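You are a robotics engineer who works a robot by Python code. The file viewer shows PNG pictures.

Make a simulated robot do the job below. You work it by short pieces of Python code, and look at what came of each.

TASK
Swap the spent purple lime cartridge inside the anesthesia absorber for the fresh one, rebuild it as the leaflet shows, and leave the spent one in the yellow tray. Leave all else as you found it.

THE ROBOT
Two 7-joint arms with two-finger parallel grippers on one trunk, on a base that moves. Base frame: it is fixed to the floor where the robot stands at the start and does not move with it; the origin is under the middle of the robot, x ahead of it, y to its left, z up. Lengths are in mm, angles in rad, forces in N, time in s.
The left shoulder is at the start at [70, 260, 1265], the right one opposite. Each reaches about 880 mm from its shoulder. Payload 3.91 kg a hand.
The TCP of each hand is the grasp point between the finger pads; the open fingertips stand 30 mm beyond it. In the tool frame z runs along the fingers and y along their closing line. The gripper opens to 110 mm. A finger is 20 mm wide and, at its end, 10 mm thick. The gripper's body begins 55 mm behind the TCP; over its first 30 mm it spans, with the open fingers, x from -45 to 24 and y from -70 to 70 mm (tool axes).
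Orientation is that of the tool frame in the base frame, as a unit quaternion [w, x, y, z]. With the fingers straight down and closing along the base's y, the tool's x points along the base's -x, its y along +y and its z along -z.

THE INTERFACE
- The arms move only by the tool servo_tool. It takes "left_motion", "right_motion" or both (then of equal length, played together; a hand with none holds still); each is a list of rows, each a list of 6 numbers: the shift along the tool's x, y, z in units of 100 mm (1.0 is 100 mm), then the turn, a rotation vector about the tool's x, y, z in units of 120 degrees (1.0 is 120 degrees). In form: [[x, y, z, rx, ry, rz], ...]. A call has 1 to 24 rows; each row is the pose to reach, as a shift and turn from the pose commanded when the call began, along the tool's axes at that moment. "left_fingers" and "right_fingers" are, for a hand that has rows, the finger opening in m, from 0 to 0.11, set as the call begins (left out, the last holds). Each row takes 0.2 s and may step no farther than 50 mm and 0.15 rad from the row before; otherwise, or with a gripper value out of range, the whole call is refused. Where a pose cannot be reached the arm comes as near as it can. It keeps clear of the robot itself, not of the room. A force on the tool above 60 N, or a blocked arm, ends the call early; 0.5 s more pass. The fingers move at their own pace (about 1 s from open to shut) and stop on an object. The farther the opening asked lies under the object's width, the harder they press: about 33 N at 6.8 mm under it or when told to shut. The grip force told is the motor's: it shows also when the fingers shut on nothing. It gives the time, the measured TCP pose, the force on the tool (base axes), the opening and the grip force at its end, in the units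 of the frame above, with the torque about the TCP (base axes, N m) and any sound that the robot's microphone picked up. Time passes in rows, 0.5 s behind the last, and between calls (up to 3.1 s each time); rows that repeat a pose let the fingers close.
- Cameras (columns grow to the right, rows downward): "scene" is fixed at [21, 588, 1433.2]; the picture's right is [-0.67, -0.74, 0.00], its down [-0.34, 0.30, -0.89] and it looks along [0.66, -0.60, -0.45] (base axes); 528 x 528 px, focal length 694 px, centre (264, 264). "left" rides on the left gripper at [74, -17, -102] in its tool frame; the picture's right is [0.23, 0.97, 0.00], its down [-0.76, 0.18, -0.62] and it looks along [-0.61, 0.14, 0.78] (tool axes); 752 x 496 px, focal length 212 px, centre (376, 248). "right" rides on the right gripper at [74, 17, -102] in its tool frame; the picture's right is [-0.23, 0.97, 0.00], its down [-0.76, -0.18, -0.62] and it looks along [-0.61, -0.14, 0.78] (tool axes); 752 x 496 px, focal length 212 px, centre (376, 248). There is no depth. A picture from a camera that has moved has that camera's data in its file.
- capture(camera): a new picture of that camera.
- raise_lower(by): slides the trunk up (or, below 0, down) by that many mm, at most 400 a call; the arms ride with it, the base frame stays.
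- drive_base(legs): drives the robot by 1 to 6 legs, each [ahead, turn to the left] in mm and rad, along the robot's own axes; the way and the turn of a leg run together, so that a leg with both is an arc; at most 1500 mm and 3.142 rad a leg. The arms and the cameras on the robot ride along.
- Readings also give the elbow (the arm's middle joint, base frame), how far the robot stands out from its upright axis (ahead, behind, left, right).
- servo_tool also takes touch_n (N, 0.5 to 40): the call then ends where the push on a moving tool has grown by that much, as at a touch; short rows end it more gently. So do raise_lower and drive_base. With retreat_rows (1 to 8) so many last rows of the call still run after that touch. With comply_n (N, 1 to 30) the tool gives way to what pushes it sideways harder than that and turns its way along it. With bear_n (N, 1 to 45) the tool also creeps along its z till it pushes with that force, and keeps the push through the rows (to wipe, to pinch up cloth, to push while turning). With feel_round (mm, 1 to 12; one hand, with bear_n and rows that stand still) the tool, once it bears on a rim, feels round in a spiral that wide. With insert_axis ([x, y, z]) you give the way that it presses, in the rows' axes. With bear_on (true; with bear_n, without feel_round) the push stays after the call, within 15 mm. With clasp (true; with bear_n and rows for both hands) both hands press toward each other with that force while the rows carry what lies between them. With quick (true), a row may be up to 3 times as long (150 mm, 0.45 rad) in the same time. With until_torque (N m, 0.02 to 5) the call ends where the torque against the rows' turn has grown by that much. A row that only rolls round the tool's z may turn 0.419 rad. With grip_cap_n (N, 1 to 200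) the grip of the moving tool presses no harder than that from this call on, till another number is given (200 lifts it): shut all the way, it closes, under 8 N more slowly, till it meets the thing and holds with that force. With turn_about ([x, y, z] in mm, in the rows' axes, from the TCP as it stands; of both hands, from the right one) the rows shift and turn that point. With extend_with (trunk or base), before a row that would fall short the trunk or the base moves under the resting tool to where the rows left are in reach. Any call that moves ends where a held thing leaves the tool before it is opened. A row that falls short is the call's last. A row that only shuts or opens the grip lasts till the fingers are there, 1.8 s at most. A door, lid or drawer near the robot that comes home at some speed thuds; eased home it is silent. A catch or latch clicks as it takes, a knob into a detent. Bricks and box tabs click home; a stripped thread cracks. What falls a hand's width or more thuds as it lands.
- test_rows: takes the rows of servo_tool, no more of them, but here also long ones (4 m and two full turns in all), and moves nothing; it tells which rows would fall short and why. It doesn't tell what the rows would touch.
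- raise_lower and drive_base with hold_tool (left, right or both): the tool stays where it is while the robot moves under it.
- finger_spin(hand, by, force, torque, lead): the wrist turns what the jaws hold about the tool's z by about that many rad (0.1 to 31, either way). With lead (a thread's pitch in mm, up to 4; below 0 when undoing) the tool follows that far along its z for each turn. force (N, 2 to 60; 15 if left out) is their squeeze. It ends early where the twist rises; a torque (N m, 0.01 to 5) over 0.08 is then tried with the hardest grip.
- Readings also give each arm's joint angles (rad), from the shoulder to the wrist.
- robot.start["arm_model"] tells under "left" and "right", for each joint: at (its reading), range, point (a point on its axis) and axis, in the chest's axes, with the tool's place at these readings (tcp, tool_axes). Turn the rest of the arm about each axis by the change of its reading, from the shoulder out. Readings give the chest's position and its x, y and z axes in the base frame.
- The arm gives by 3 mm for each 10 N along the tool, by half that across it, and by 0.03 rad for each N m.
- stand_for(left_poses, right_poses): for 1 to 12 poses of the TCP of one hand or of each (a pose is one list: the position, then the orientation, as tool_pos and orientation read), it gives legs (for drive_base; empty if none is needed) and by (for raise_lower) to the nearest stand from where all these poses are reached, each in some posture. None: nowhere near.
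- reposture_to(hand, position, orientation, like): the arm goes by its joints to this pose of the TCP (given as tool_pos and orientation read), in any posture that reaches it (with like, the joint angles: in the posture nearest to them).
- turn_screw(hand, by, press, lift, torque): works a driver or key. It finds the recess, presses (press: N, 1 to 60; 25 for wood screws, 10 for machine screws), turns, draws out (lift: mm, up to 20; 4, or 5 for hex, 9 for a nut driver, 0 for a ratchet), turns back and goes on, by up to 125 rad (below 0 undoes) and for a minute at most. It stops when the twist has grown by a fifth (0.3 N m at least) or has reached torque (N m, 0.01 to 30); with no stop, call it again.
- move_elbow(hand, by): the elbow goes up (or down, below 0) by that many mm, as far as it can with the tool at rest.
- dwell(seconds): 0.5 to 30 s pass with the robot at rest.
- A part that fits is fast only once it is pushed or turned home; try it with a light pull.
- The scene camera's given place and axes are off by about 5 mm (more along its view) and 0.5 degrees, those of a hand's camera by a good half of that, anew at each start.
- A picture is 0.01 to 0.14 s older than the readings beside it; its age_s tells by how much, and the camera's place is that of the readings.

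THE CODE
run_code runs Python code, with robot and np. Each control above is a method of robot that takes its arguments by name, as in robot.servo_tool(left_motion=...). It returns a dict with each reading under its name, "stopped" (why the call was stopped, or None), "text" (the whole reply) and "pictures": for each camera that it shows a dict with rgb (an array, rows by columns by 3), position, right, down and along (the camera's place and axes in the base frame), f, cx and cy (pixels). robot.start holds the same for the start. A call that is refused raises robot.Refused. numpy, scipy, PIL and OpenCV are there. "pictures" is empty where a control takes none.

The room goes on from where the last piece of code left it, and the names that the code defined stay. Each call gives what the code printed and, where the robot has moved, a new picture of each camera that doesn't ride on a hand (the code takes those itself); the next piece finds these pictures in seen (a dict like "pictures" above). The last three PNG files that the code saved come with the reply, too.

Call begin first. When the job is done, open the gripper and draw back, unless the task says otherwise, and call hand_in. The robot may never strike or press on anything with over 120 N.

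Request:
begin()

```text
The code runs in /workdir/runs/start0.
t: 0.0
left_tool_pos: [452.5, -60.3, 1167.1]
left_orientation: [-0.001, 0.0, 1.0, 0.0]
left_force: [0.5, 0.0, -0.2]
left_ft_torque: [0.0, 0.0, 0.0]
left_gripper_width: 110.0
left_grasp_force: 0.1
left_joint angles: [2.314, -0.183, -2.021, 1.614, -0.925, 0.703, -2.848]
left_elbow: [348.5, 163.8, 1503.6]
right_tool_pos: [347.3, -504.7, 1199.7]
right_orientation: [0.0, 0.0, 1.0, 0.0]
right_force: [-0.6, -0.5, -0.3]
right_ft_torque: [-0.03, -0.05, 0.0]
right_gripper_width: 110.0
right_grasp_force: 0.2
right_joint angles: [-0.019, 2.321, -0.007, 2.112, -1.1, 0.609, 2.269]
right_elbow: [108.1, -535.7, 1521.9]
trunk travel left (down, up): [-775.0, 165.0]
robot x, y, heading: [0.4, -2.1, 0.001]
stands out: [504.0, 284.0, 326.0, 619.0]
chest position: [1.0, 0.1, 1264.5]
chest axes: [[1.0, 0.0, -0.0001], [0.0, 1.0, 0.0003], [0.0001, -0.0003, 1.0]]
at 0 s; pictures: scene
```

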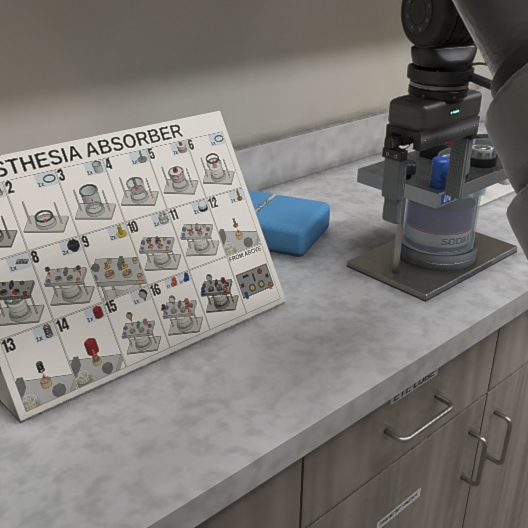

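```python
from PIL import Image
import json
print({k:v for k,v in robot.start.items() if k not in('pictures','text')})
def cap(c,name=None,scale=2):
    r=robot.capture(camera=c)
    p=r['pictures'][c]
    im=Image.fromarray(p['rgb'])
    im.resize((im.width*scale,im.height*scale),Image.LANCZOS).save(name or c+'.png')
    return p
for c in ['left','right','scene']:
    p=cap(c)
    print({k:v for k,v in p.items() if k!='rgb'})
```

```text
{'stopped': None, 't': 0.0, 'left_tool_pos': [452.5, -60.3, 1167.1], 'left_orientation': [-0.001, 0.0, 1.0, 0.0], 'left_force': [0.5, 0.0, -0.2], 'left_ft_torque': [0.0, 0.0, 0.0], 'left_gripper_width': 110.0, 'left_grasp_force': 0.1, 'left_joint angles': [2.314, -0.183, -2.021, 1.614, -0.925, 0.703, -2.848], 'left_elbow': [348.5, 163.8, 1503.6], 'right_tool_pos': [347.3, -504.7, 1199.7], 'right_orientation': [0.0, 0.0, 1.0, 0.0], 'right_force': [-0.6, -0.5, -0.3], 'right_ft_torque': [-0.03, -0.05, 0.0], 'right_gripper_width': 110.0, 'right_grasp_force': 0.2, 'right_joint angles': [-0.019, 2.321, -0.007, 2.112, -1.1, 0.609, 2.269], 'right_elbow': [108.1, -535.7, 1521.9], 'trunk travel left (down, up)': [-775.0, 165.0], 'robot x, y, heading': [0.4, -2.1, 0.001], 'stands out': [504.0, 284.0, 326.0, 619.0], 'chest position': [1.0, 0.1, 1264.5], 'chest axes': [[1.0, 0.0, -0.0001], [0.0, 1.0, 0.0003], [0.0001, -0.0003, 1.0]], 'arm_model': {'left': {'at': [2.31431, -0.18239, -2.02039, 1.61478, -0.92502, 0.70267, -2.8489], 'range': [[-1.15192, 2.96706], [-0.40143, 2.56563], [-2.56563, 2.56563], [0.03491, 2.51327], [-1.46608, 1.46608], [-2.00713, 2.00713], [-3.00197, 3.00197]], 'point': [[69.8, 188.1, 0.0], [69.8, 260.5, 0.0], [152.0, 239.9, 75.6], [349.1, 164.4, 238.6], [404.7, -45.9, 152.1], [452.7, -60.3, 92.9], [452.7, -60.3, 37.9]], 'axis':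 [[0.0, -1.0, 0.0003], [-0.677, 0.0002, 0.736], [-0.7238, 0.1812, -0.6658], [0.6677, 0.4273, -0.6096], [-0.7308, 0.22, -0.6462], [0.2884, 0.9575, -0.0001], [0.0001, 0.0001, 1.0]], 'slides': [False, False, False, False, False, False, False], 'tcp': [452.7, -60.4, -97.1], 'tool_axes': [[-1.0, -0.0002, 0.0001], [-0.0002, 1.0, -0.0001], [-0.0001, -0.0001, -1.0]]}, 'right': {'at': [-0.0199, 2.32146, -0.00681, 2.11272, -1.09886, 0.60825, 2.26858], 'range': [[-1.15192, 2.96706], [-0.40143, 2.56563], [-2.56563, 2.56563], [0.03491, 2.51327], [-1.46608, 1.46608], [-2.00713, 2.00713], [-3.00197, 3.00197]], 'point': [[69.8, -187.5, 0.1], [69.8, -259.8, 0.2], [71.4, -342.8, 77.6], [105.9, -536.6, 257.5], [319.4, -469.5, 188.7], [347.9, -503.5, 125.1], [347.9, -503.5, 70.1]], 'axis': [[0.0, -1.0, 0.0003], [-0.9998, 0.0, 0.0198], [0.0135, -0.7311, 0.6821], [0.0213, 0.6823, 0.7308], [0.5271, -0.6288, 0.5717], [0.7664, 0.6424, -0.0001], [0.0001, -0.0002, -1.0]], 'slides': [False, False, False, False, False, False, False], 'tcp': [347.9, -503.5, -64.9], 'tool_axes': [[-1.0, 0.0001, -0.0001], [0.0001, 1.0, -0.0002], [0.0001, -0.0002, -1.0]]}}}
{'position': array([ 380.5,  -78. , 1269.5]), 'right': array([-0.2263,  0.974 ,  0.0023]), 'down': array([0.7623, 0.1756, 0.623 ]), 'along': array([ 0.6064,  0.1427, -0.7822]), 'f': 212.1, 'cx': 376.0, 'cy': 248.0, 'age_s': 0.105}
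{'position': array([ 274.2, -488.1, 1301.8]), 'right': array([2.277e-01, 9.737e-01, 5.000e-04]), 'down': array([ 0.7613, -0.1784,  0.6235]), 'along': array([ 0.6071, -0.1416, -0.7819]), 'f': 212.1, 'cx': 376.0, 'cy': 248.0, 'age_s': 0.112}
{'position': array([  21. ,  588. , 1433.2]), 'right': array([-0.6695, -0.7428,  0.    ]), 'down': array([-0.3366,  0.3034, -0.8914]), 'along': array([ 0.6621, -0.5968, -0.4532]), 'f': 694.0, 'cx': 264.0, 'cy': 264.0, 'age_s': 0.101}
at 0 s; pictures: left.png, right.png, scene.png
```

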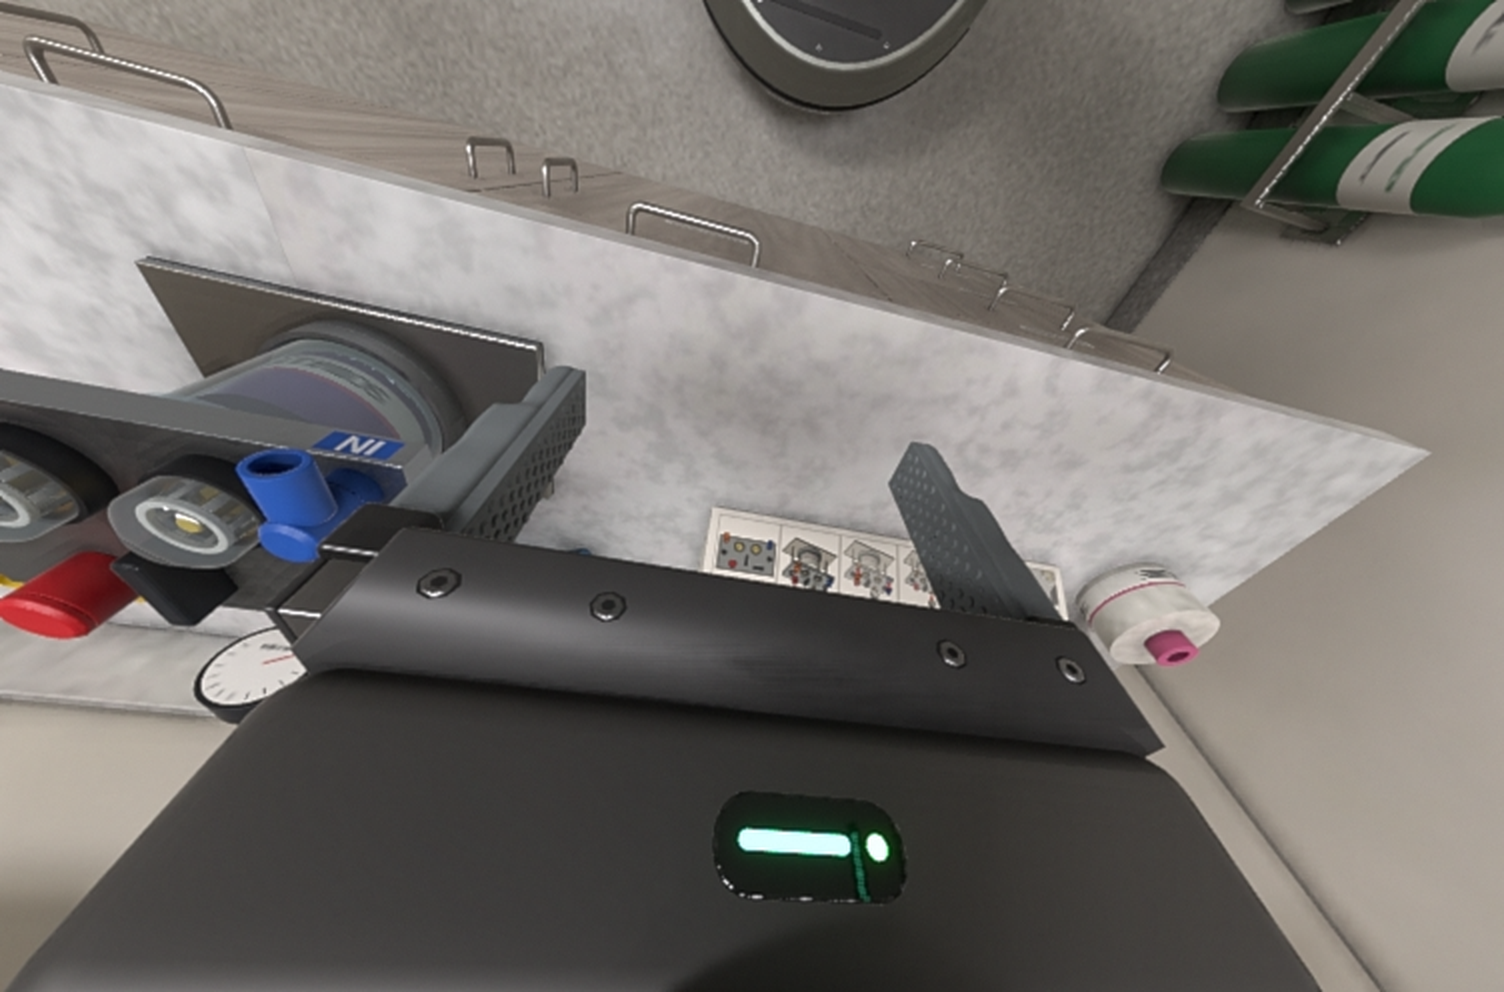

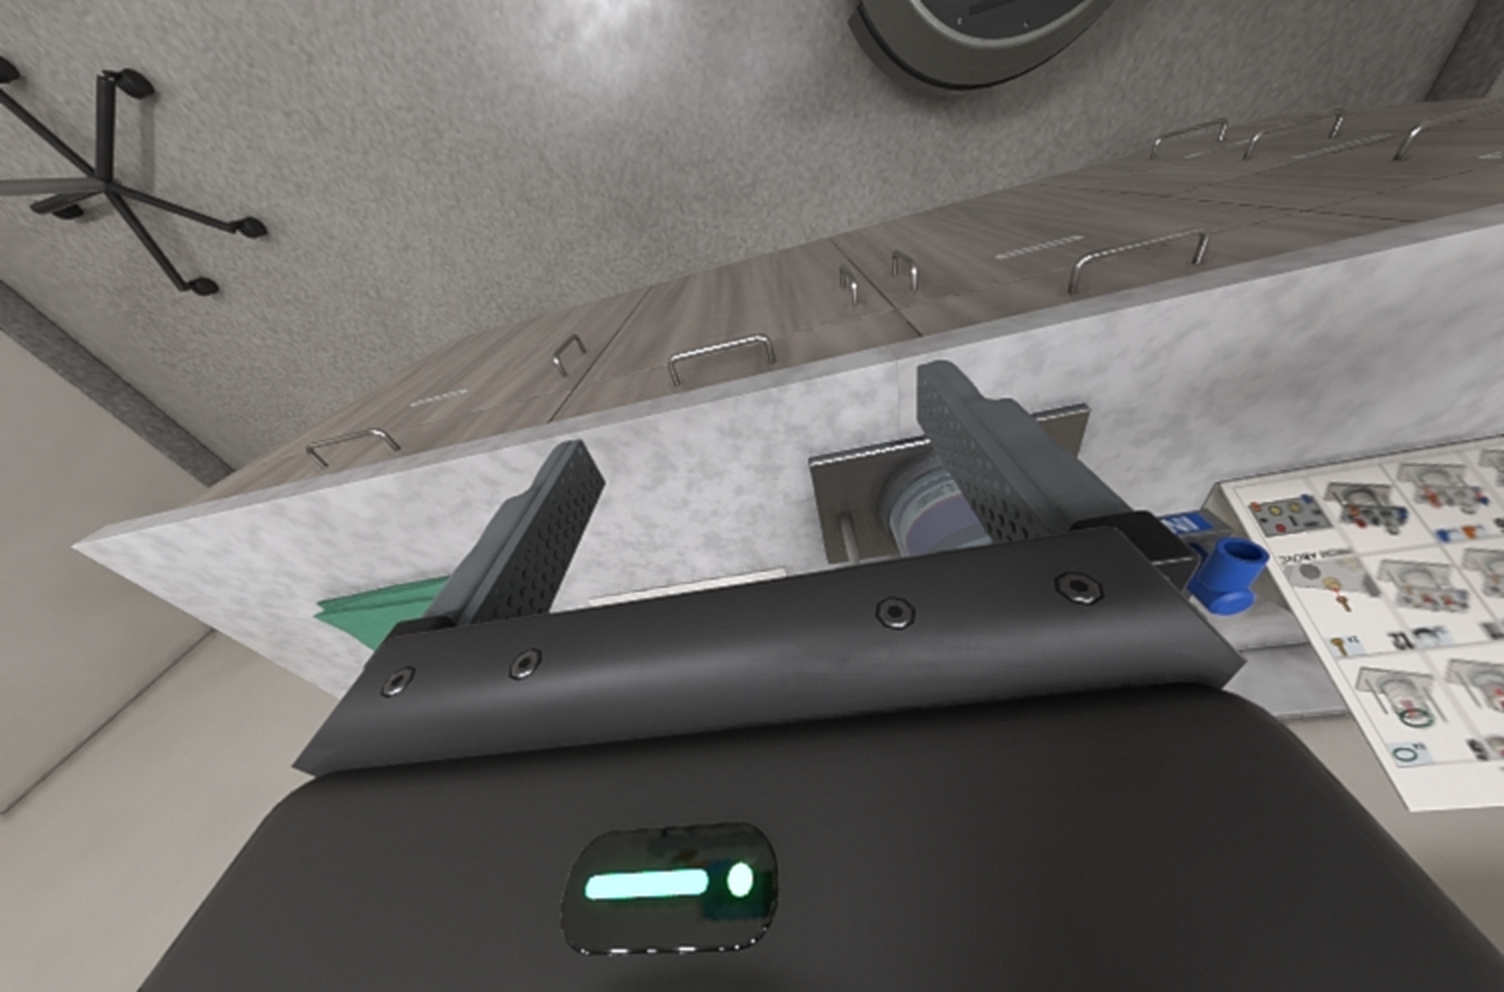

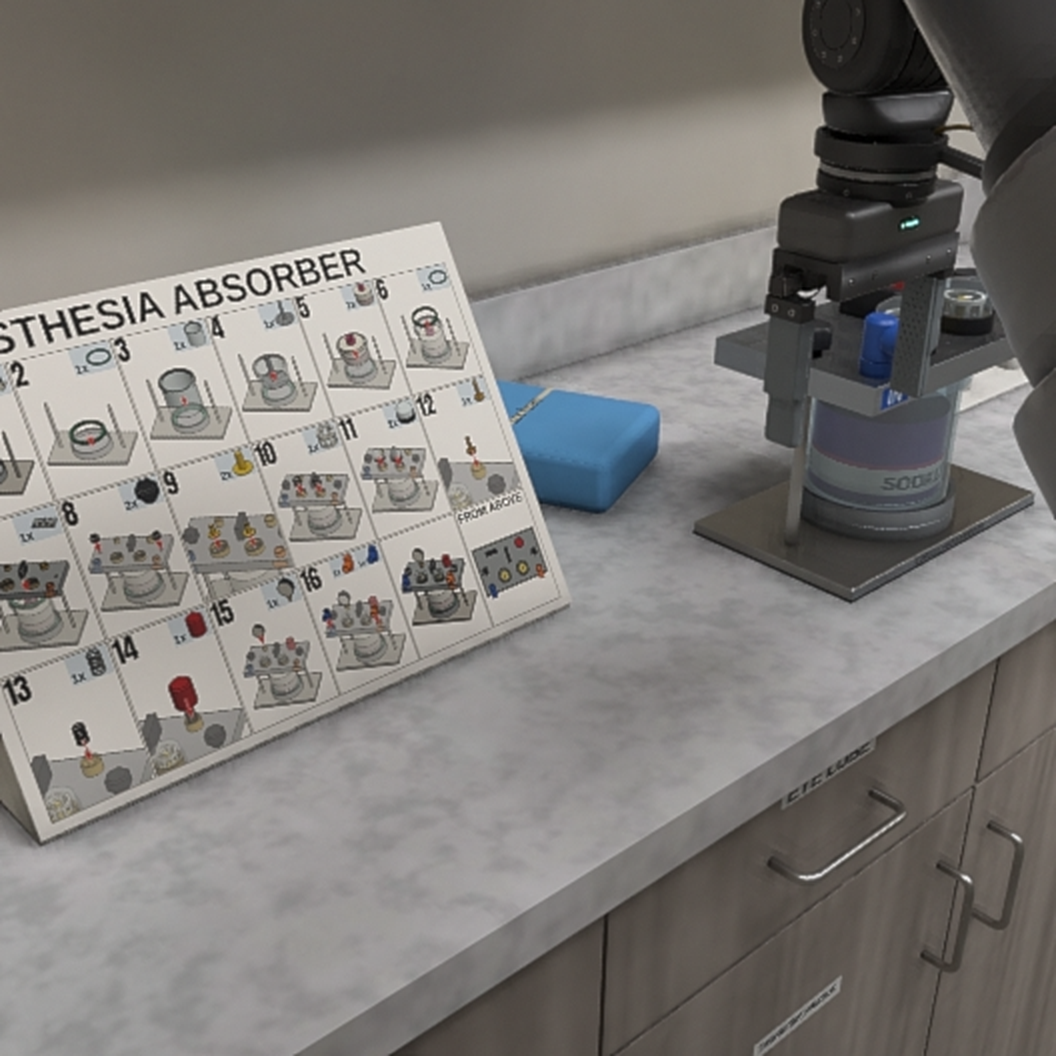

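```python
import time
from scipy.spatial.transform import Rotation as Rot
S={'last':robot.start}
def q2R(q): return Rot.from_quat([q[1],q[2],q[3],q[0]]).as_matrix()
def R2q(R):
    q=Rot.from_matrix(R).as_quat(); return [q[3],q[0],q[1],q[2]]
def pose(h):
    r=S['last']; return np.array(r[h+'_tool_pos'],float), q2R(r[h+'_orientation'])
def ray(p,u,v):
    d=np.array(p['along'])+np.array(p['right'])*(u-p['cx'])/p['f']+np.array(p['down'])*(v-p['cy'])/p['f']
    return np.array(p['position'],float), d/np.linalg.norm(d)
def atz(p,u,v,z):
    o,d=ray(p,u,v); return o+d*(z-o[2])/d[2]
def proj(p,X):
    d=np.array(X,float)-np.array(p['position']); z=d@np.array(p['along'])
    return np.array([p['cx']+p['f']*(d@np.array(p['right']))/z, p['cy']+p['f']*(d@np.array(p['down']))/z]).T
def tri(obs):
    A=np.zeros((3,3));b=np.zeros(3)
    for p,u,v in obs:
        o,d=ray(p,u,v); M=np.eye(3)-np.outer(d,d); A+=M;b+=M@o
    X=np.linalg.solve(A,b)
    return X,[np.round(proj(p,X)-[u,v],1).tolist() for p,u,v in obs]
P={}
P['l0']=cap('left');P['r0']=cap('right');P['s0']=cap('scene')
def crop(p,box,name,scale=4):
    im=Image.fromarray(p['rgb']).crop(box); im.resize((im.width*scale,im.height*scale),Image.BICUBIC).save(name)
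crop(P['s0'],(0,100,300,430),'a.png',4)
crop(P['s0'],(330,60,528,320),'b.png',5)
# counter edge, base plate corners
print(tri([(P['s0'],426,297),(P['l0'],271,173),(P['r0'],544,203)]))
print(tri([(P['s0'],516,247),(P['l0'],68,131),(P['r0'],404,230)]))
print(tri([(P['s0'],285,302),(P['l0'],357,254),(P['r0'],609,242)]))
```

```text
(array([ 536.99525976, -211.5051987 ,  916.22405209]), [[1.7, -3.6], [4.9, 0.2], [-2.6, -0.1]])
(array([ 541.51060834, -489.80709717,  913.17837772]), [[4.4, -4.9], [15.2, 2.4], [-1.2, 0.5]])
(array([675.64901488, -44.21982438, 914.69567339]), [[-0.2, -4.8], [3.0, -1.5], [-3.4, -0.5]])
at 0 s; pictures: scene.png, a.png, b.png
```

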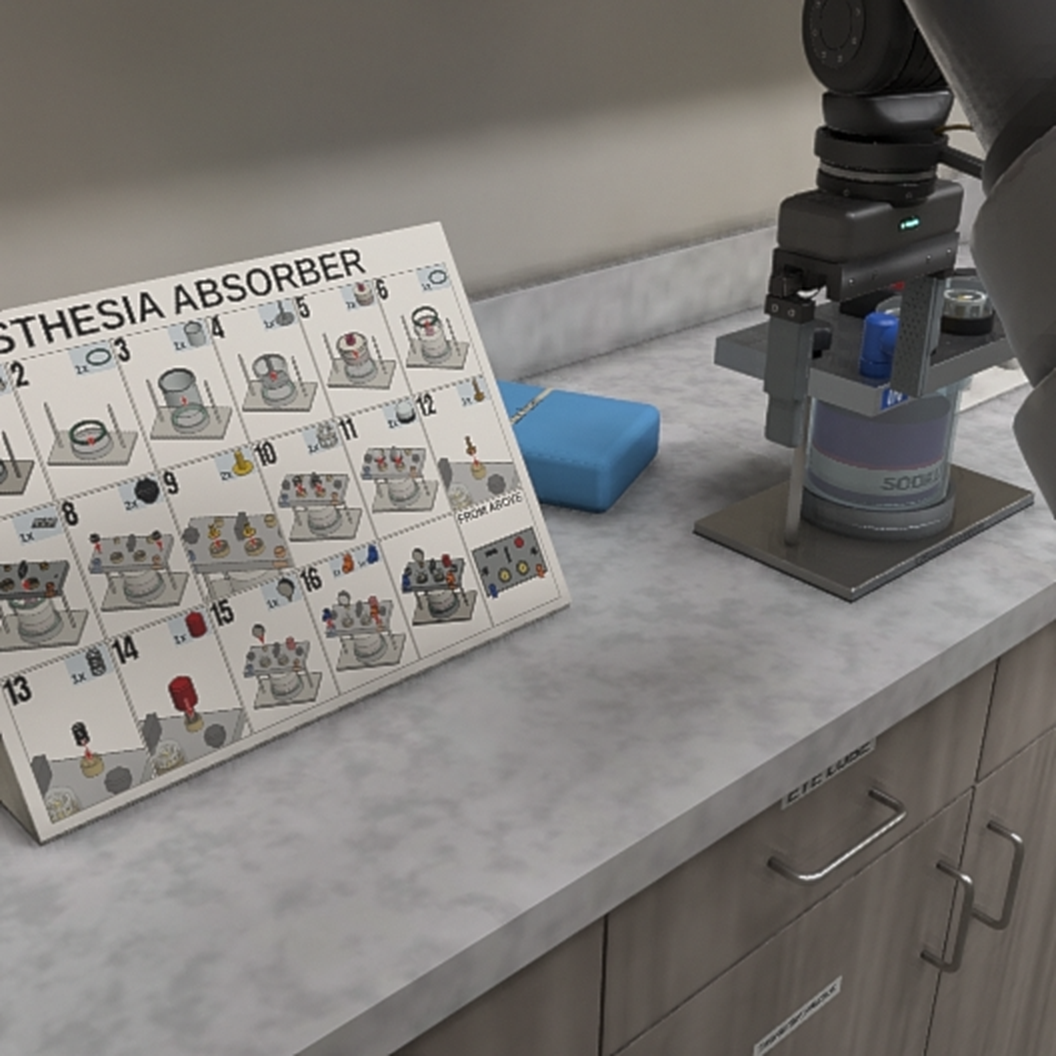

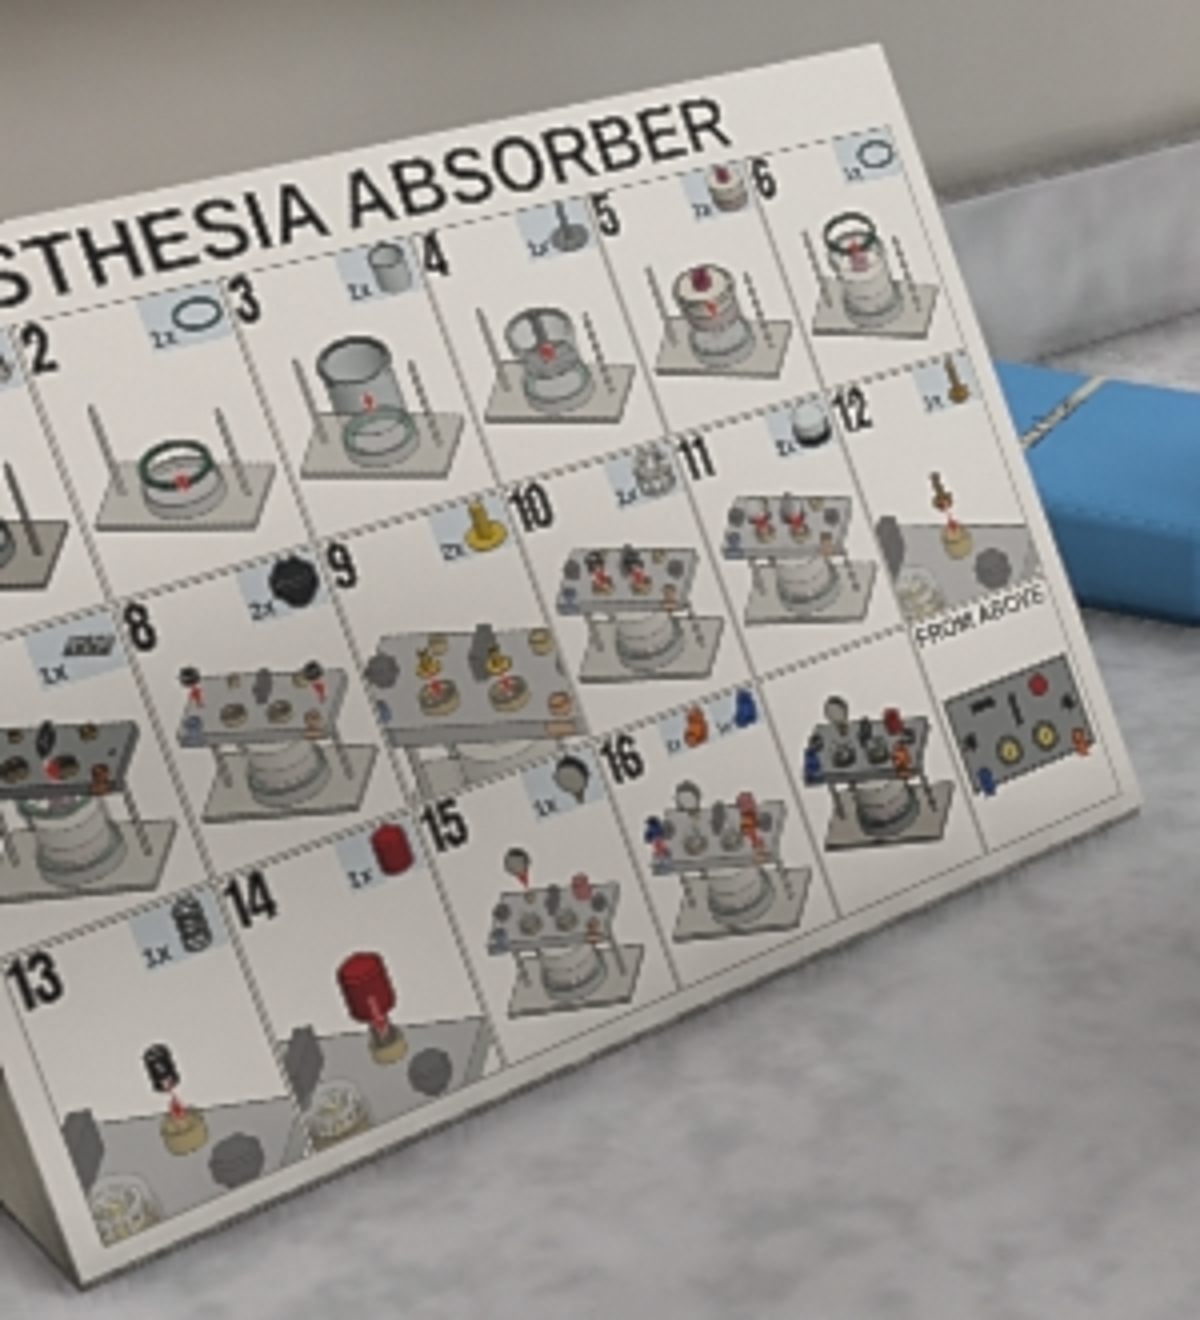

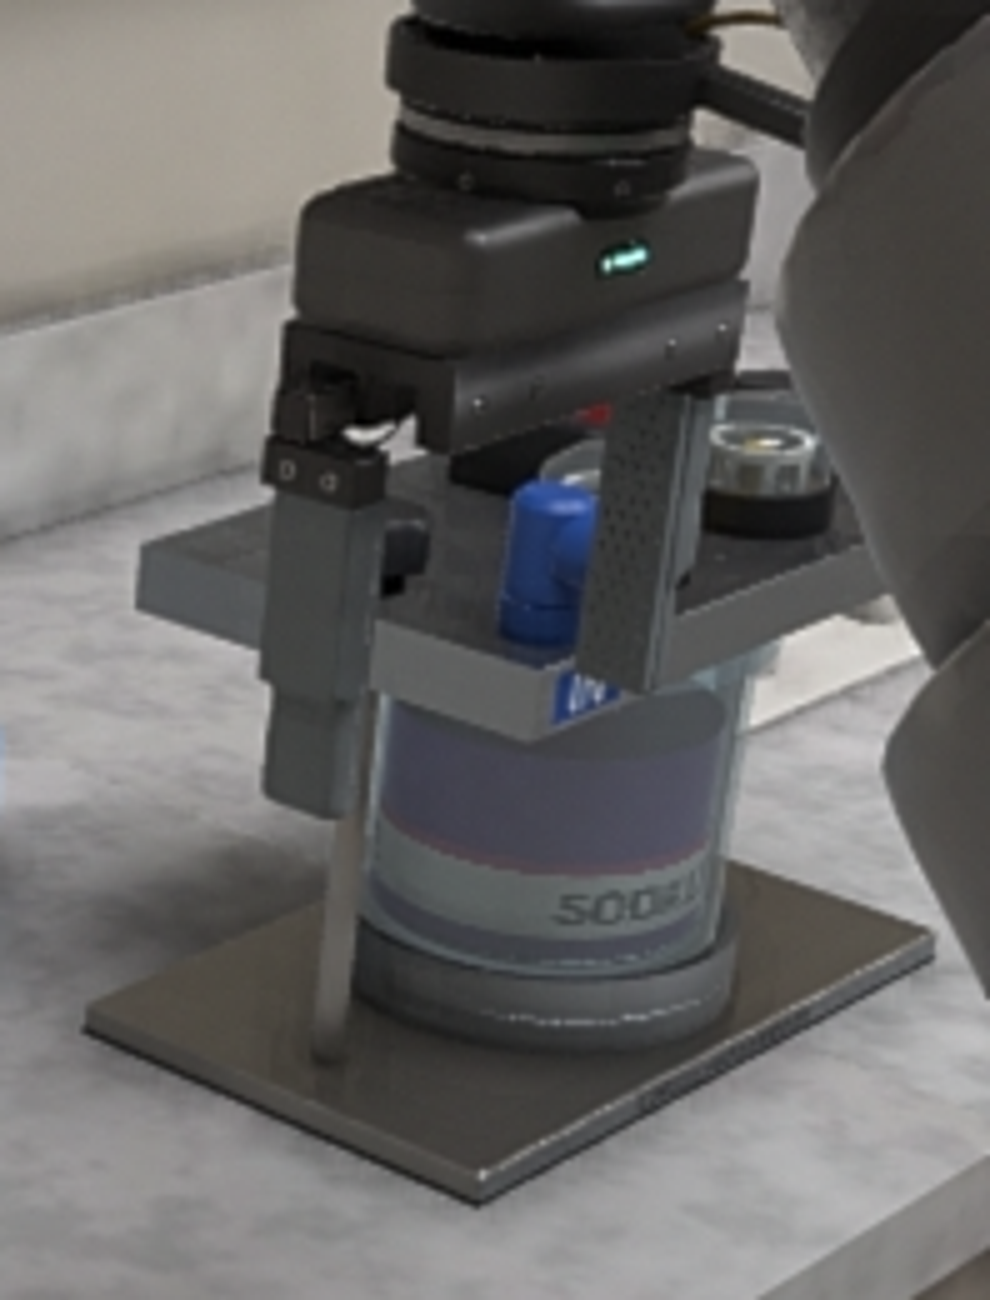

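```python
def upd(r):
    if 'left_tool_pos' in r and 'right_tool_pos' in r: S['last']=r
    else:
        d=dict(S['last']); d.update(r); S['last']=d
    return r
def show(r,h):
    print(h,'t',r.get('t'),'stop:',r.get('stopped'),'pos',r.get(h+'_tool_pos'),'F',r.get(h+'_force'),'T',r.get(h+'_ft_torque'),'w',r.get(h+'_gripper_width'),'g',r.get(h+'_grasp_force'))
    for k in r:
        if 'sound' in k or 'heard' in k or 'micro' in k: print('   ',k,r[k])
RD=np.array([[-1,0,0],[0,1,0],[0,0,-1.]])
def Rz(a): return Rot.from_euler('z',a,degrees=True).as_matrix()
def Ry(a): return Rot.from_euler('y',a,degrees=True).as_matrix()
def Rx(a): return Rot.from_euler('x',a,degrees=True).as_matrix()
def ori(yaw=0,tilt=0,roll=0):
    # roll about vertical first, tilt fingers toward +x, then yaw
    return Rz(yaw)@Ry(-tilt)@Rz(roll)@RD
def mkrows(p0,R0,p1,R1,step=40,astep=0.13,nmin=1):
    d=R0.T@(np.array(p1,float)-p0); rv=Rot.from_matrix(R0.T@R1).as_rotvec()
    n=int(max(nmin,np.ceil(np.linalg.norm(d)/step),np.ceil(np.linalg.norm(rv)/astep)))
    return [list(d*(i/n)/100)+list(rv*(i/n)/np.radians(120)) for i in range(1,n+1)]
def test(h,p1,R1):
    p0,R0=pose(h); rows=mkrows(p0,R0,p1,R1)
    if len(rows)>24: rows=[rows[int(round(i))] for i in np.linspace(0,len(rows)-1,24)]
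    r=robot.test_rows(**{h+'_motion':rows}); print(r['text']); return r
def move(h,p1,R1=None,step=40,astep=0.13,fingers=None,hold=0,quiet=False,**kw):
    p0,R0=pose(h)
    if R1 is None: R1=R0
    while True:
        p0,R0=pose(h)
        rows=mkrows(p0,R0,p1,R1,step,astep)
        last=len(rows)+hold<=24
        rows=rows+[rows[-1]]*hold if last else rows[:min(24,len(rows)-1)]
        a={h+'_motion':rows}
        if fingers is not None: a[h+'_fingers']=fingers
        r=upd(robot.servo_tool(**a,**kw))
        if last or r['stopped']: break
    if not quiet or r['stopped']: show(r,h)
    return r
print(atz(P['s0'],21,422,910))
test('right',[400,-500,1330],ori(0,40))
r=move('right',[400,-500,1330],ori(0,40))
print(r['text']); print(r.keys())
def capr(c,key,scale=2,rot=True,name=None):
    p=cap(c); P[key]=p
    im=Image.fromarray(p['rgb'])
    if rot: im=im.rotate(180)
    im.resize((im.width*scale,im.height*scale),Image.LANCZOS).save(name or c+'.png'); return p
capr('right','r1')
```

```text
[674.77089419 374.5873632  910.        ]
every row is in reach
right t 1.9 stop: None pos [402.5, -499.3, 1331.7] F [-0.1, -0.4, 0.9] T [0.01, 0.03, 0.0] w 110.0 g 0.1
t: 1.9
left_tool_pos: [452.8, -60.2, 1167.1]
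left_orientation: [-0.001, 0.0, 1.0, 0.0]
left_force: [0.7, 0.0, -1.2]
left_ft_torque: [0.02, -0.01, 0.02]
left_gripper_width: 110.0
left_grasp_force: 0.0
left_joint angles: [2.314, -0.183, -2.021, 1.614, -0.925, 0.703, -2.85]
left_elbow: [348.5, 163.8, 1503.6]
right_tool_pos: [402.5, -499.3, 1331.7]
right_orientation: [0.342, 0.001, 0.94, 0.001]
right_force: [-0.1, -0.4, 0.9]
right_ft_torque: [0.01, 0.03, 0.0]
right_gripper_width: 110.0
right_grasp_force: 0.1
right_joint angles: [0.438, 2.196, 0.031, 2.152, -1.002, 0.351, 2.351]
right_elbow: [6.5, -568.2, 1479.3]
right joints allow a turn about the tool's z of: [0.524, -5.411]
trunk travel left (down, up): [-775.0, 165.0]
robot x, y, heading: [0.4, -2.1, 0.001]
stands out: [504.0, 284.0, 326.0, 650.0]
chest position: [1.2, 0.1, 1264.5]
chest axes: [[1.0, 0.0, -0.0003], [0.0, 1.0, 0.0002], [0.0003, -0.0002, 1.0]]
dict_keys(['stopped', 'text', 't', 'left_tool_pos', 'left_orientation', 'left_force', 'left_ft_torque', 'left_gripper_width', 'left_grasp_force', 'left_joint angles', 'left_elbow', 'right_tool_pos', 'right_orientation', 'right_force', 'right_ft_torque', 'right_gripper_width', 'right_grasp_force', 'right_joint angles', 'right_elbow', "right joints allow a turn about the tool's z of", 'trunk travel left (down, up)', 'robot x, y, heading', 'stands out', 'chest position', 'chest axes', 'pictures'])
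at 2 s; pictures: scene, right.png
```

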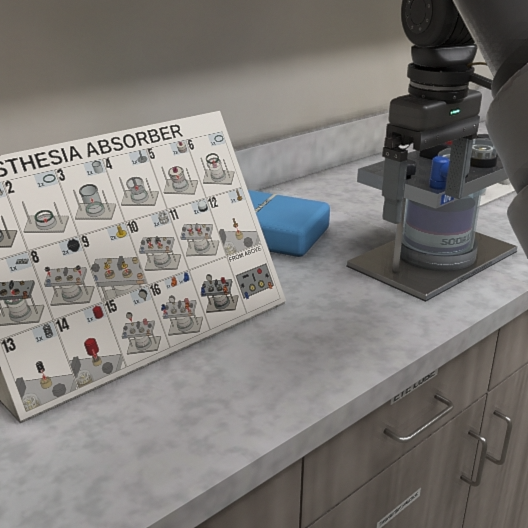

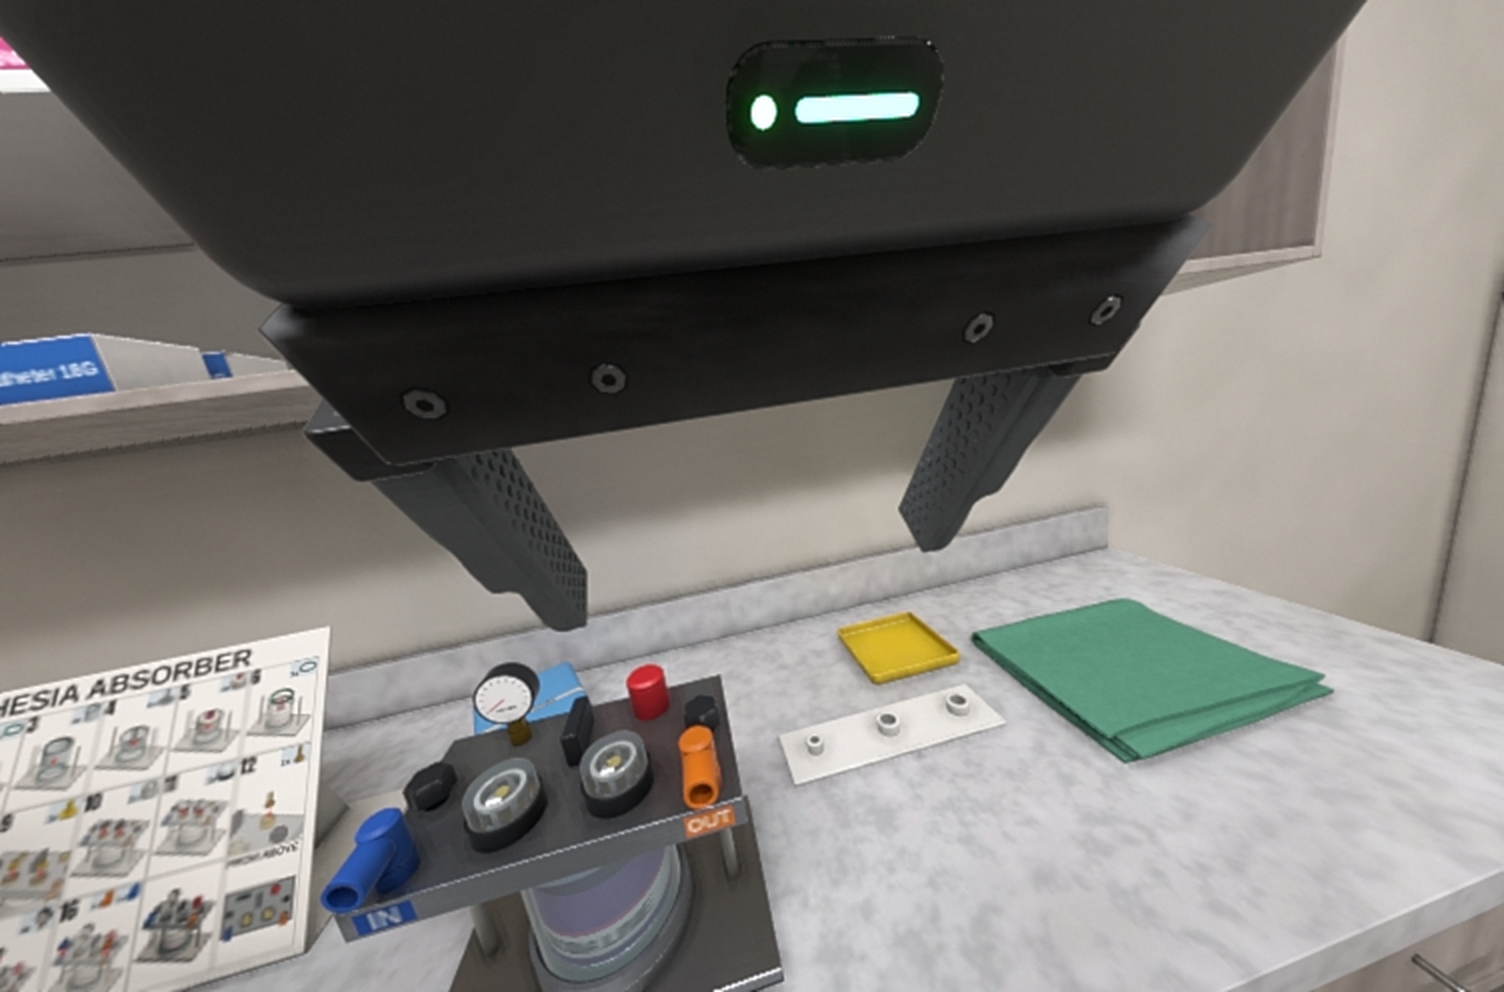

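```python
def un(u,v,scale=2): return 751-((u+0.5)/scale-0.5), 495-((v+0.5)/scale-0.5)
p=P['r1']
print('leaflet TR',tri([(P['s0'],220,111),(p,*un(330,628))]))
print('leaflet BR',tri([(P['s0'],285,302),(p,*un(305,953))]))
for n,uv in dict(t1=(838,636),t2=(908,620),t3=(959,660),t4=(878,683),s1=(780,737),s2=(797,783),s3=(1005,722),s4=(970,686),tow1=(972,638),tow2=(1127,762),tow3=(1333,692),tow4=(1130,602),wall=(1107,548),wall2=(600,662),edge=(1503,870),edge2=(1190,990)).items():
    print(n,atz(p,*un(*uv),908).round(0))
print('head corner',tri([(P['s0'],436,208),(p,*un(345,941))]))
print('blue top',tri([(P['s0'],441,159),(p,*un(380,820))]))
for uv in [(0,465),(300,415),(0,405),(1320,255),(1165,290)]:
    o,d=ray(p,*un(*uv)); print(uv,[(o+d*(x-o[0])/d[0]).round(0) for x in (750,800,850,1100)])
```

```text
leaflet TR (array([ 818.6317618 ,  -42.29870214, 1175.40960332]), [[-0.7, -3.3], [-0.2, -2.1]])
leaflet BR (array([671.21160629, -39.79813032, 910.8633708 ]), [[-0.3, -0.5], [0.1, -0.7]])
t1 [ 986. -710.  908.]
t2 [ 983. -854.  908.]
t3 [ 841. -861.  908.]
t4 [ 836. -717.  908.]
s1 [ 782. -544.  908.]
s2 [ 705. -546.  908.]
s3 [ 707. -832.  908.]
s4 [ 782. -837.  908.]
tow1 [ 885. -919.  908.]
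tow2 [ 615. -909.  908.]
tow3 [  620. -1218.   908.]
tow4 [  875. -1233.   908.]
wall [ 1079. -1419.   908.]
wall2 [1090. -249.  908.]
edge [  451. -1068.   908.]
edge2 [ 455. -768.  908.]
head corner (array([ 540.94226748, -208.65767327, 1057.98597282]), [[-1.2, -1.7], [0.4, -3.0]])
blue top (array([ 561.15597844, -236.3866799 , 1121.29547799]), [[-1.4, -2.8], [0.2, -3.9]])
(0, 465) [array([ 750.,   91., 1406.]), array([ 800.,  152., 1411.]), array([ 850.,  213., 1416.]), array([1100.,  517., 1439.])]
(300, 415) [array([ 750., -141., 1414.]), array([ 800., -105., 1419.]), array([ 850.,  -69., 1425.]), array([1100.,  112., 1452.])]
(0, 405) [array([ 750.,   71., 1454.]), array([ 800.,  129., 1464.]), array([ 850.,  188., 1474.]), array([1100.,  482., 1523.])]
(1320, 255) [array([  750., -1352.,  1441.]), array([  800., -1444.,  1449.]), array([  850., -1537.,  1458.]), array([ 1100., -2000.,  1499.])]
(1165, 290) [array([  750., -1107.,  1423.]), array([  800., -1174.,  1429.]), array([  850., -1240.,  1436.]), array([ 1100., -1573.,  1468.])]
at 2 s; pictures: none, as the robot has not moved
```

```python
import cv2
LB=np.array([672,375,910.]); Lu=np.array([0,-1,0.]); Lv=np.array([0.485,0,0.875]); Ln=np.array([-0.875,0,0.485])
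def rect(p,O,eu,ev,ur,vr,s,name=None):
    # ev is up in output
    U,V=np.meshgrid(np.arange(ur[0],ur[1],1/s),np.arange(vr[1],vr[0],-1/s))
    X=np.array(O)+U[...,None]*np.array(eu)+V[...,None]*np.array(ev)
    uv=proj(p,X.reshape(-1,3)).reshape(U.shape+(2,)).astype(np.float32)
    im=cv2.remap(p['rgb'],uv[...,0],uv[...,1],cv2.INTER_CUBIC)
    if name: Image.fromarray(im).save(name)
    return im
r=move('left',[450,170,1230],ori(0,30))
T=LB+Lu*205+Lv*290+Ln*110
print(T); test('left',T,ori(0,50))
r=move('left',T,ori(0,50))
p=capr('left','l1'); rect(p,LB,Lu,Lv,(-20,440),(-10,320),3,'a.png');
```

```text
left t 3.6 stop: None pos [448.8, 171.1, 1229.7] F [0.1, 0.8, -0.2] T [0.0, -0.02, -0.02] w 110.0 g 0.0
[ 716.4  170.  1217.1]
left hand would fall short: row 4, 5, 6, 7 (row 4: joint 3, 7 at its end (1 is at the shoulder); short by 21.0 mm and 0.017 rad; another posture of the arm reaches the last pose; with extend_with the robot looks for a place from which the rows are in reach)
left t 5.8 stop: None pos [574.1, 167.6, 1224.3] F [0.1, -0.2, 0.2] T [-0.02, -0.01, 0.01] w 110.0 g 0.1
at 6 s; pictures: scene, left.png, a.png
```

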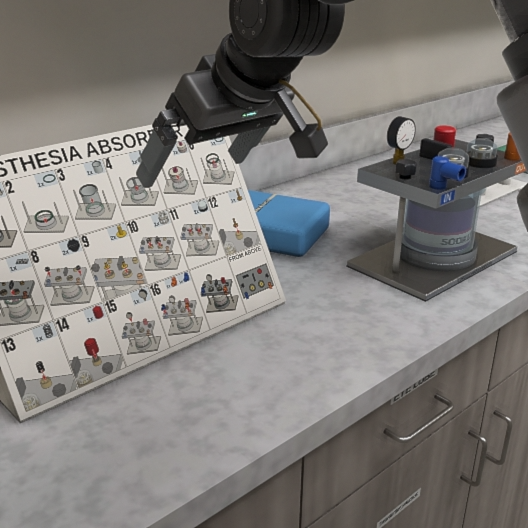

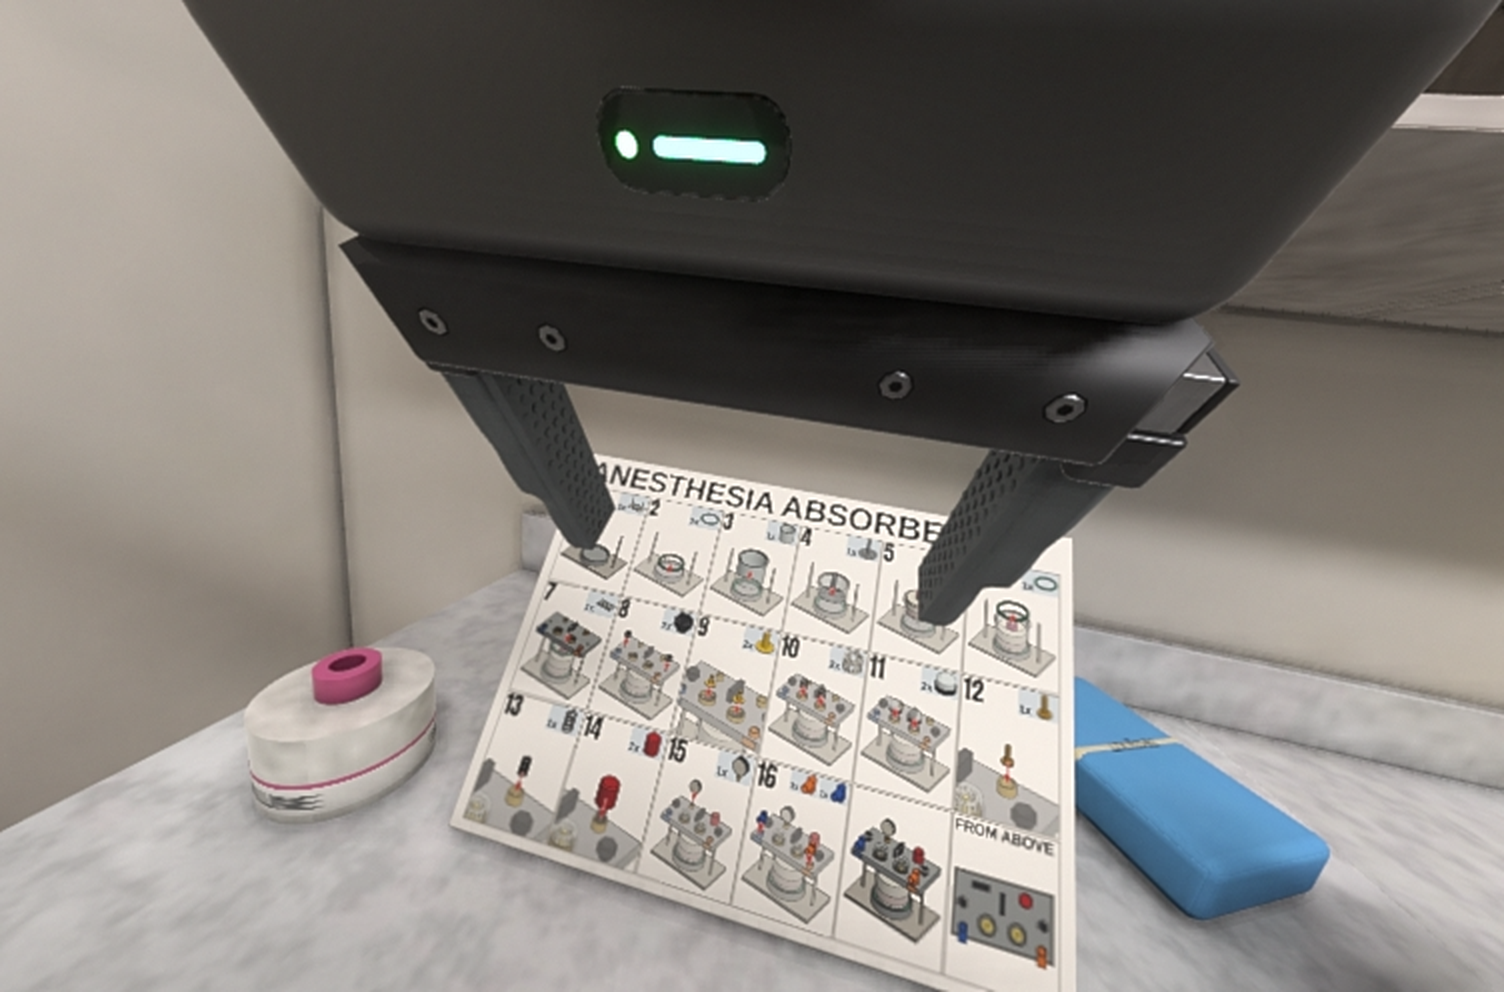

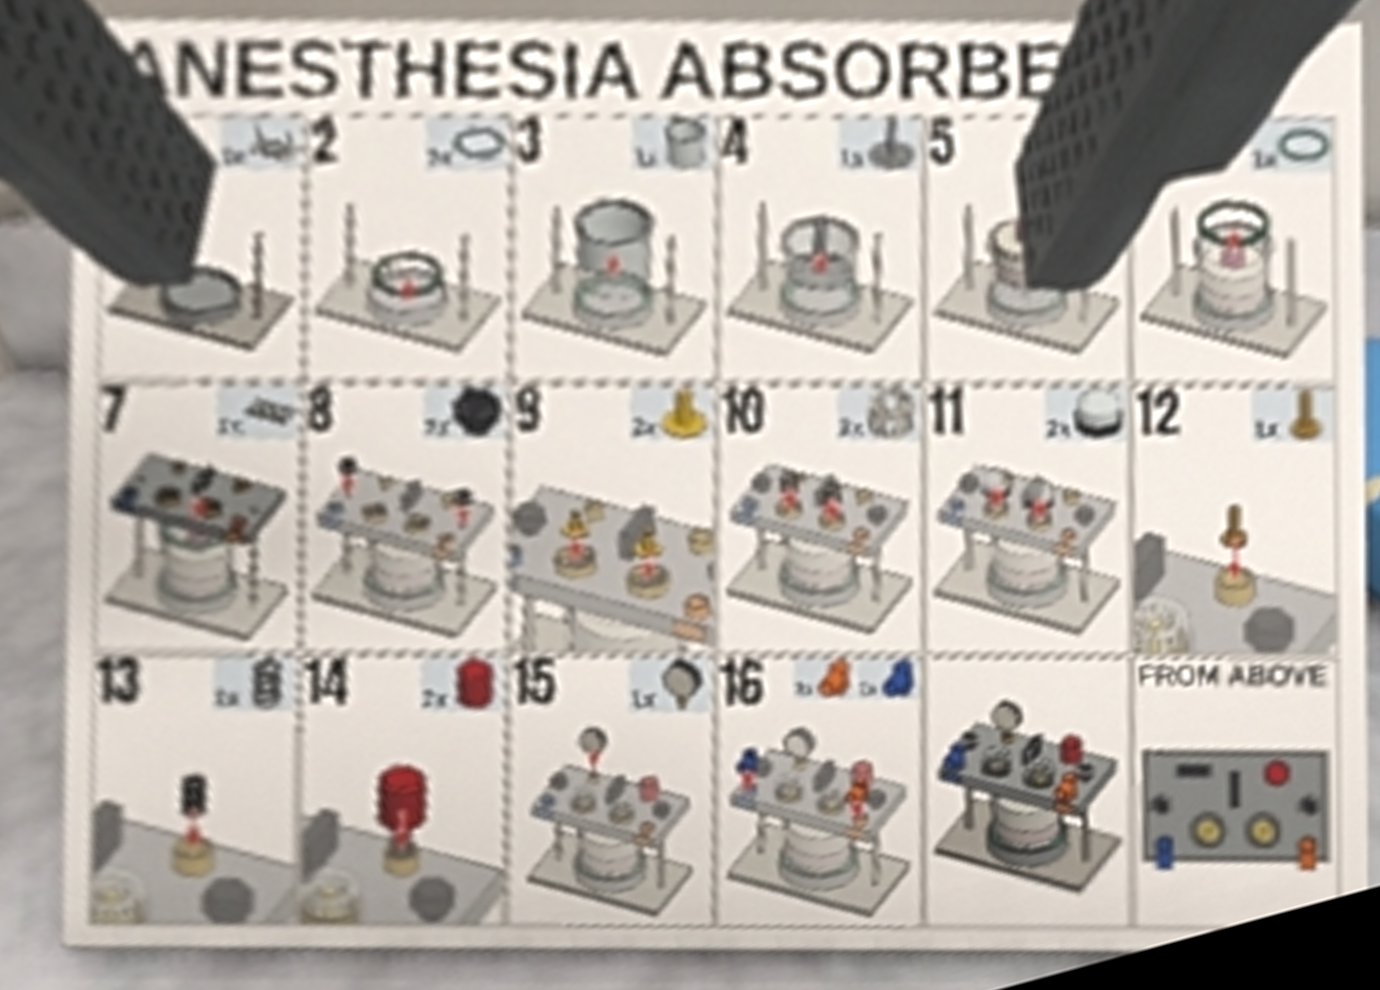

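```python
from scipy.optimize import least_squares
AM=robot.start['arm_model']
def fk(h,q,chest=None,full=False):
    m=AM[h]; R=np.eye(3); t=np.zeros(3); pts=[]
    for i in range(7):
        a=np.array(m['axis'][i]); a=a/np.linalg.norm(a); p=np.array(m['point'][i])
        pts.append(R@p+t)
        Ri=Rot.from_rotvec(a*(q[i]-m['at'][i])).as_matrix()
        t=R@(p-Ri@p)+t; R=R@Ri
    pos=R@np.array(m['tcp'])+t; Rt=R@np.array(m['tool_axes']).T
    if chest is None: chest=(np.array(S['last']['chest position']),np.array(S['last']['chest axes']).T)
    c,C=chest
    if full: return C@pos+c,C@Rt,[C@x+c for x in pts]
    return C@pos+c,C@Rt
for h in ['left','right']:
    print(fk(h,S['last'][h+'_joint angles'])[0],pose(h)[0],S['last'][h+'_joint angles'])
def ik(h,p,R,q0,chest=None,w=3.0):
    rg=np.array(AM[h]['range']); mid=rg.mean(1); hw=(rg[:,1]-rg[:,0])/2
    def f(q):
        pp,RR=fk(h,q,chest)
        return np.r_[pp-p,200*Rot.from_matrix(RR@R.T).as_rotvec(),w*((q-mid)/hw)**3]
    s=least_squares(f,np.clip(q0,rg[:,0]+1e-3,rg[:,1]-1e-3),bounds=(rg[:,0],rg[:,1]),max_nfev=80)
    e=np.linalg.norm(s.fun[:6]); mg=np.minimum(s.x-rg[:,0],rg[:,1]-s.x)
    return s.x,e,mg.min()
def iks(h,p,R,n=14,chest=None,pr=True):
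    rg=np.array(AM[h]['range']); out=[]; rs=np.random.RandomState(0)
    for i in range(n):
        q,e,mg=ik(h,np.array(p,float),R,rs.uniform(rg[:,0],rg[:,1]),chest)
        if e<2 and not any(np.abs(q-o[0]).max()<0.15 for o in out): out.append((q,e,mg))
    out.sort(key=lambda o:-o[2])
    if pr:
        for q,e,mg in out: print(q.round(2),'margin %.2f'%mg,'elbow',fk(h,q,chest,True)[2][3].round(0))
    return out
np.set_printoptions(suppress=True,precision=3,linewidth=160)
iks('left',T,ori(0,50));print()
iks('left',[600,170,1050],ori(0,50));print()
iks('right',[630,-350,1120],ori(0,0));print()
iks('right',[630,-350,1120],ori(90,0));print()
iks('right',[630,-350,1120],ori(-90,0));print()
print('fresh',tri([(P['l1'],*un(348,662)),(P['l0'],589,328)]))
```

```text
[ 575.56701344  169.05814013 1224.18616143] [ 574.1  167.6 1224.3] [2.621, 0.147, -2.56, 2.058, -0.593, -0.042, -3.016]
[ 401.52975657 -498.29899388 1329.78988838] [ 401.3 -500.2 1331.4] [0.436, 2.196, 0.031, 2.152, -1.002, 0.353, 2.351]
[ 1.97  0.4  -1.76  1.54 -1.17 -0.42  2.67] margin 0.29 elbow [ 405.  379. 1399.]
[ 1.04  0.04 -0.42  1.64  0.46 -1.8  -0.04] margin 0.21 elbow [ 411.  262. 1096.]

[ 0.62  0.3  -0.69  2.08  0.43 -1.71  0.32] margin 0.30 elbow [303. 352. 978.]
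[ 2.    0.27 -2.32  2.06 -0.94 -0.77 -3.  ] margin 0.00 elbow [ 416.  338. 1400.]

[ 2.05 -0.15  2.23  1.22  1.19  0.64 -2.61] margin 0.26 elbow [ 414. -228. 1423.]
[ 2.07  0.44 -2.32  1.19 -1.25  0.61  2.25] margin 0.21 elbow [ 388. -401. 1416.]

[ 2.1  -0.13  2.34  1.25  1.06  0.7   2.03] margin 0.23 elbow [ 408. -234. 1436.]
[ 2.09  0.44 -2.36  1.2  -1.22  0.62  0.69] margin 0.21 elbow [ 388. -400. 1419.]

[ 2.1   0.43 -2.4   1.22 -1.17  0.65 -2.42] margin 0.16 elbow [ 386. -397. 1424.]

fresh (array([ 694.431,  481.899, 1012.289]), [[-0.4, 0.3], [0.1, -0.2]])
at 6 s; pictures: none, as the robot has not moved
```

```python
def ok(h,p1,R1,pr=True):
    p0,R0=pose(h); rows=mkrows(p0,R0,p1,R1)
    if len(rows)>24: rows=[rows[int(round(i))] for i in np.linspace(0,len(rows)-1,24)]
    r=robot.test_rows(**{h+'_motion':rows})
    g='every row is in reach' in r['text']
    if not g and pr: print('NOT OK',np.round(p1),r['text'])
    return g
def go(h,p1,R1=None,**kw):
    if R1 is None: R1=pose(h)[1]
    if not ok(h,p1,R1): raise RuntimeError('unreachable')
    return move(h,p1,R1,**kw)
for pp,R in [([560,-350,1270],ori(0,20)),([630,-350,1230],ori(0,0)),([630,-350,1120],ori(0,0)),([630,-350,1230],ori(0,10)),([630,-350,1230],ori(-90,0)),([630,-350,1230],ori(90,0))]:
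    print(ok('right',pp,R))
```

```text
True
NOT OK [ 630 -350 1230] right hand would fall short: row 7, 8 (row 7: joint 2, 5 at its end (1 is at the shoulder); short by 14.0 mm and 0.035 rad; another posture of the arm reaches the last pose; with extend_with the robot looks for a place from which the rows are in reach)
False
NOT OK [ 630 -350 1120] right hand would fall short: row 9 (row 9: joint 1, 2, 5 at its end (1 is at the shoulder); short by 23.0 mm and 0.052 rad; another posture of the arm reaches the last pose; with extend_with the robot looks for a place from which the rows are in reach)
False
NOT OK [ 630 -350 1230] right hand would fall short: row 8 (row 8: joint 2, 5 at its end (1 is at the shoulder); short by 13.0 mm and 0.035 rad; another posture of the arm reaches the last pose; with extend_with the robot looks for a place from which the rows are in reach)
False
NOT OK [ 630 -350 1230] right hand would fall short: row 5, 6, 7, 8, 9, 10, 11, 12, 13 (row 5: joint 5, 7 at its end (1 is at the shoulder); short by 12.0 mm and 0.07 rad; another posture of the arm reaches the last pose; with extend_with the robot looks for a place from which the rows are in reach)
False
NOT OK [ 630 -350 1230] right hand would fall short: row 12, 13 (row 12: joint 2, 5 at its end (1 is at the shoulder); short by 23.0 mm and 0.14 rad; another posture of the arm reaches the last pose; with extend_with the robot looks for a place from which the rows are in reach)
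False
at 6 s; pictures: scene
```

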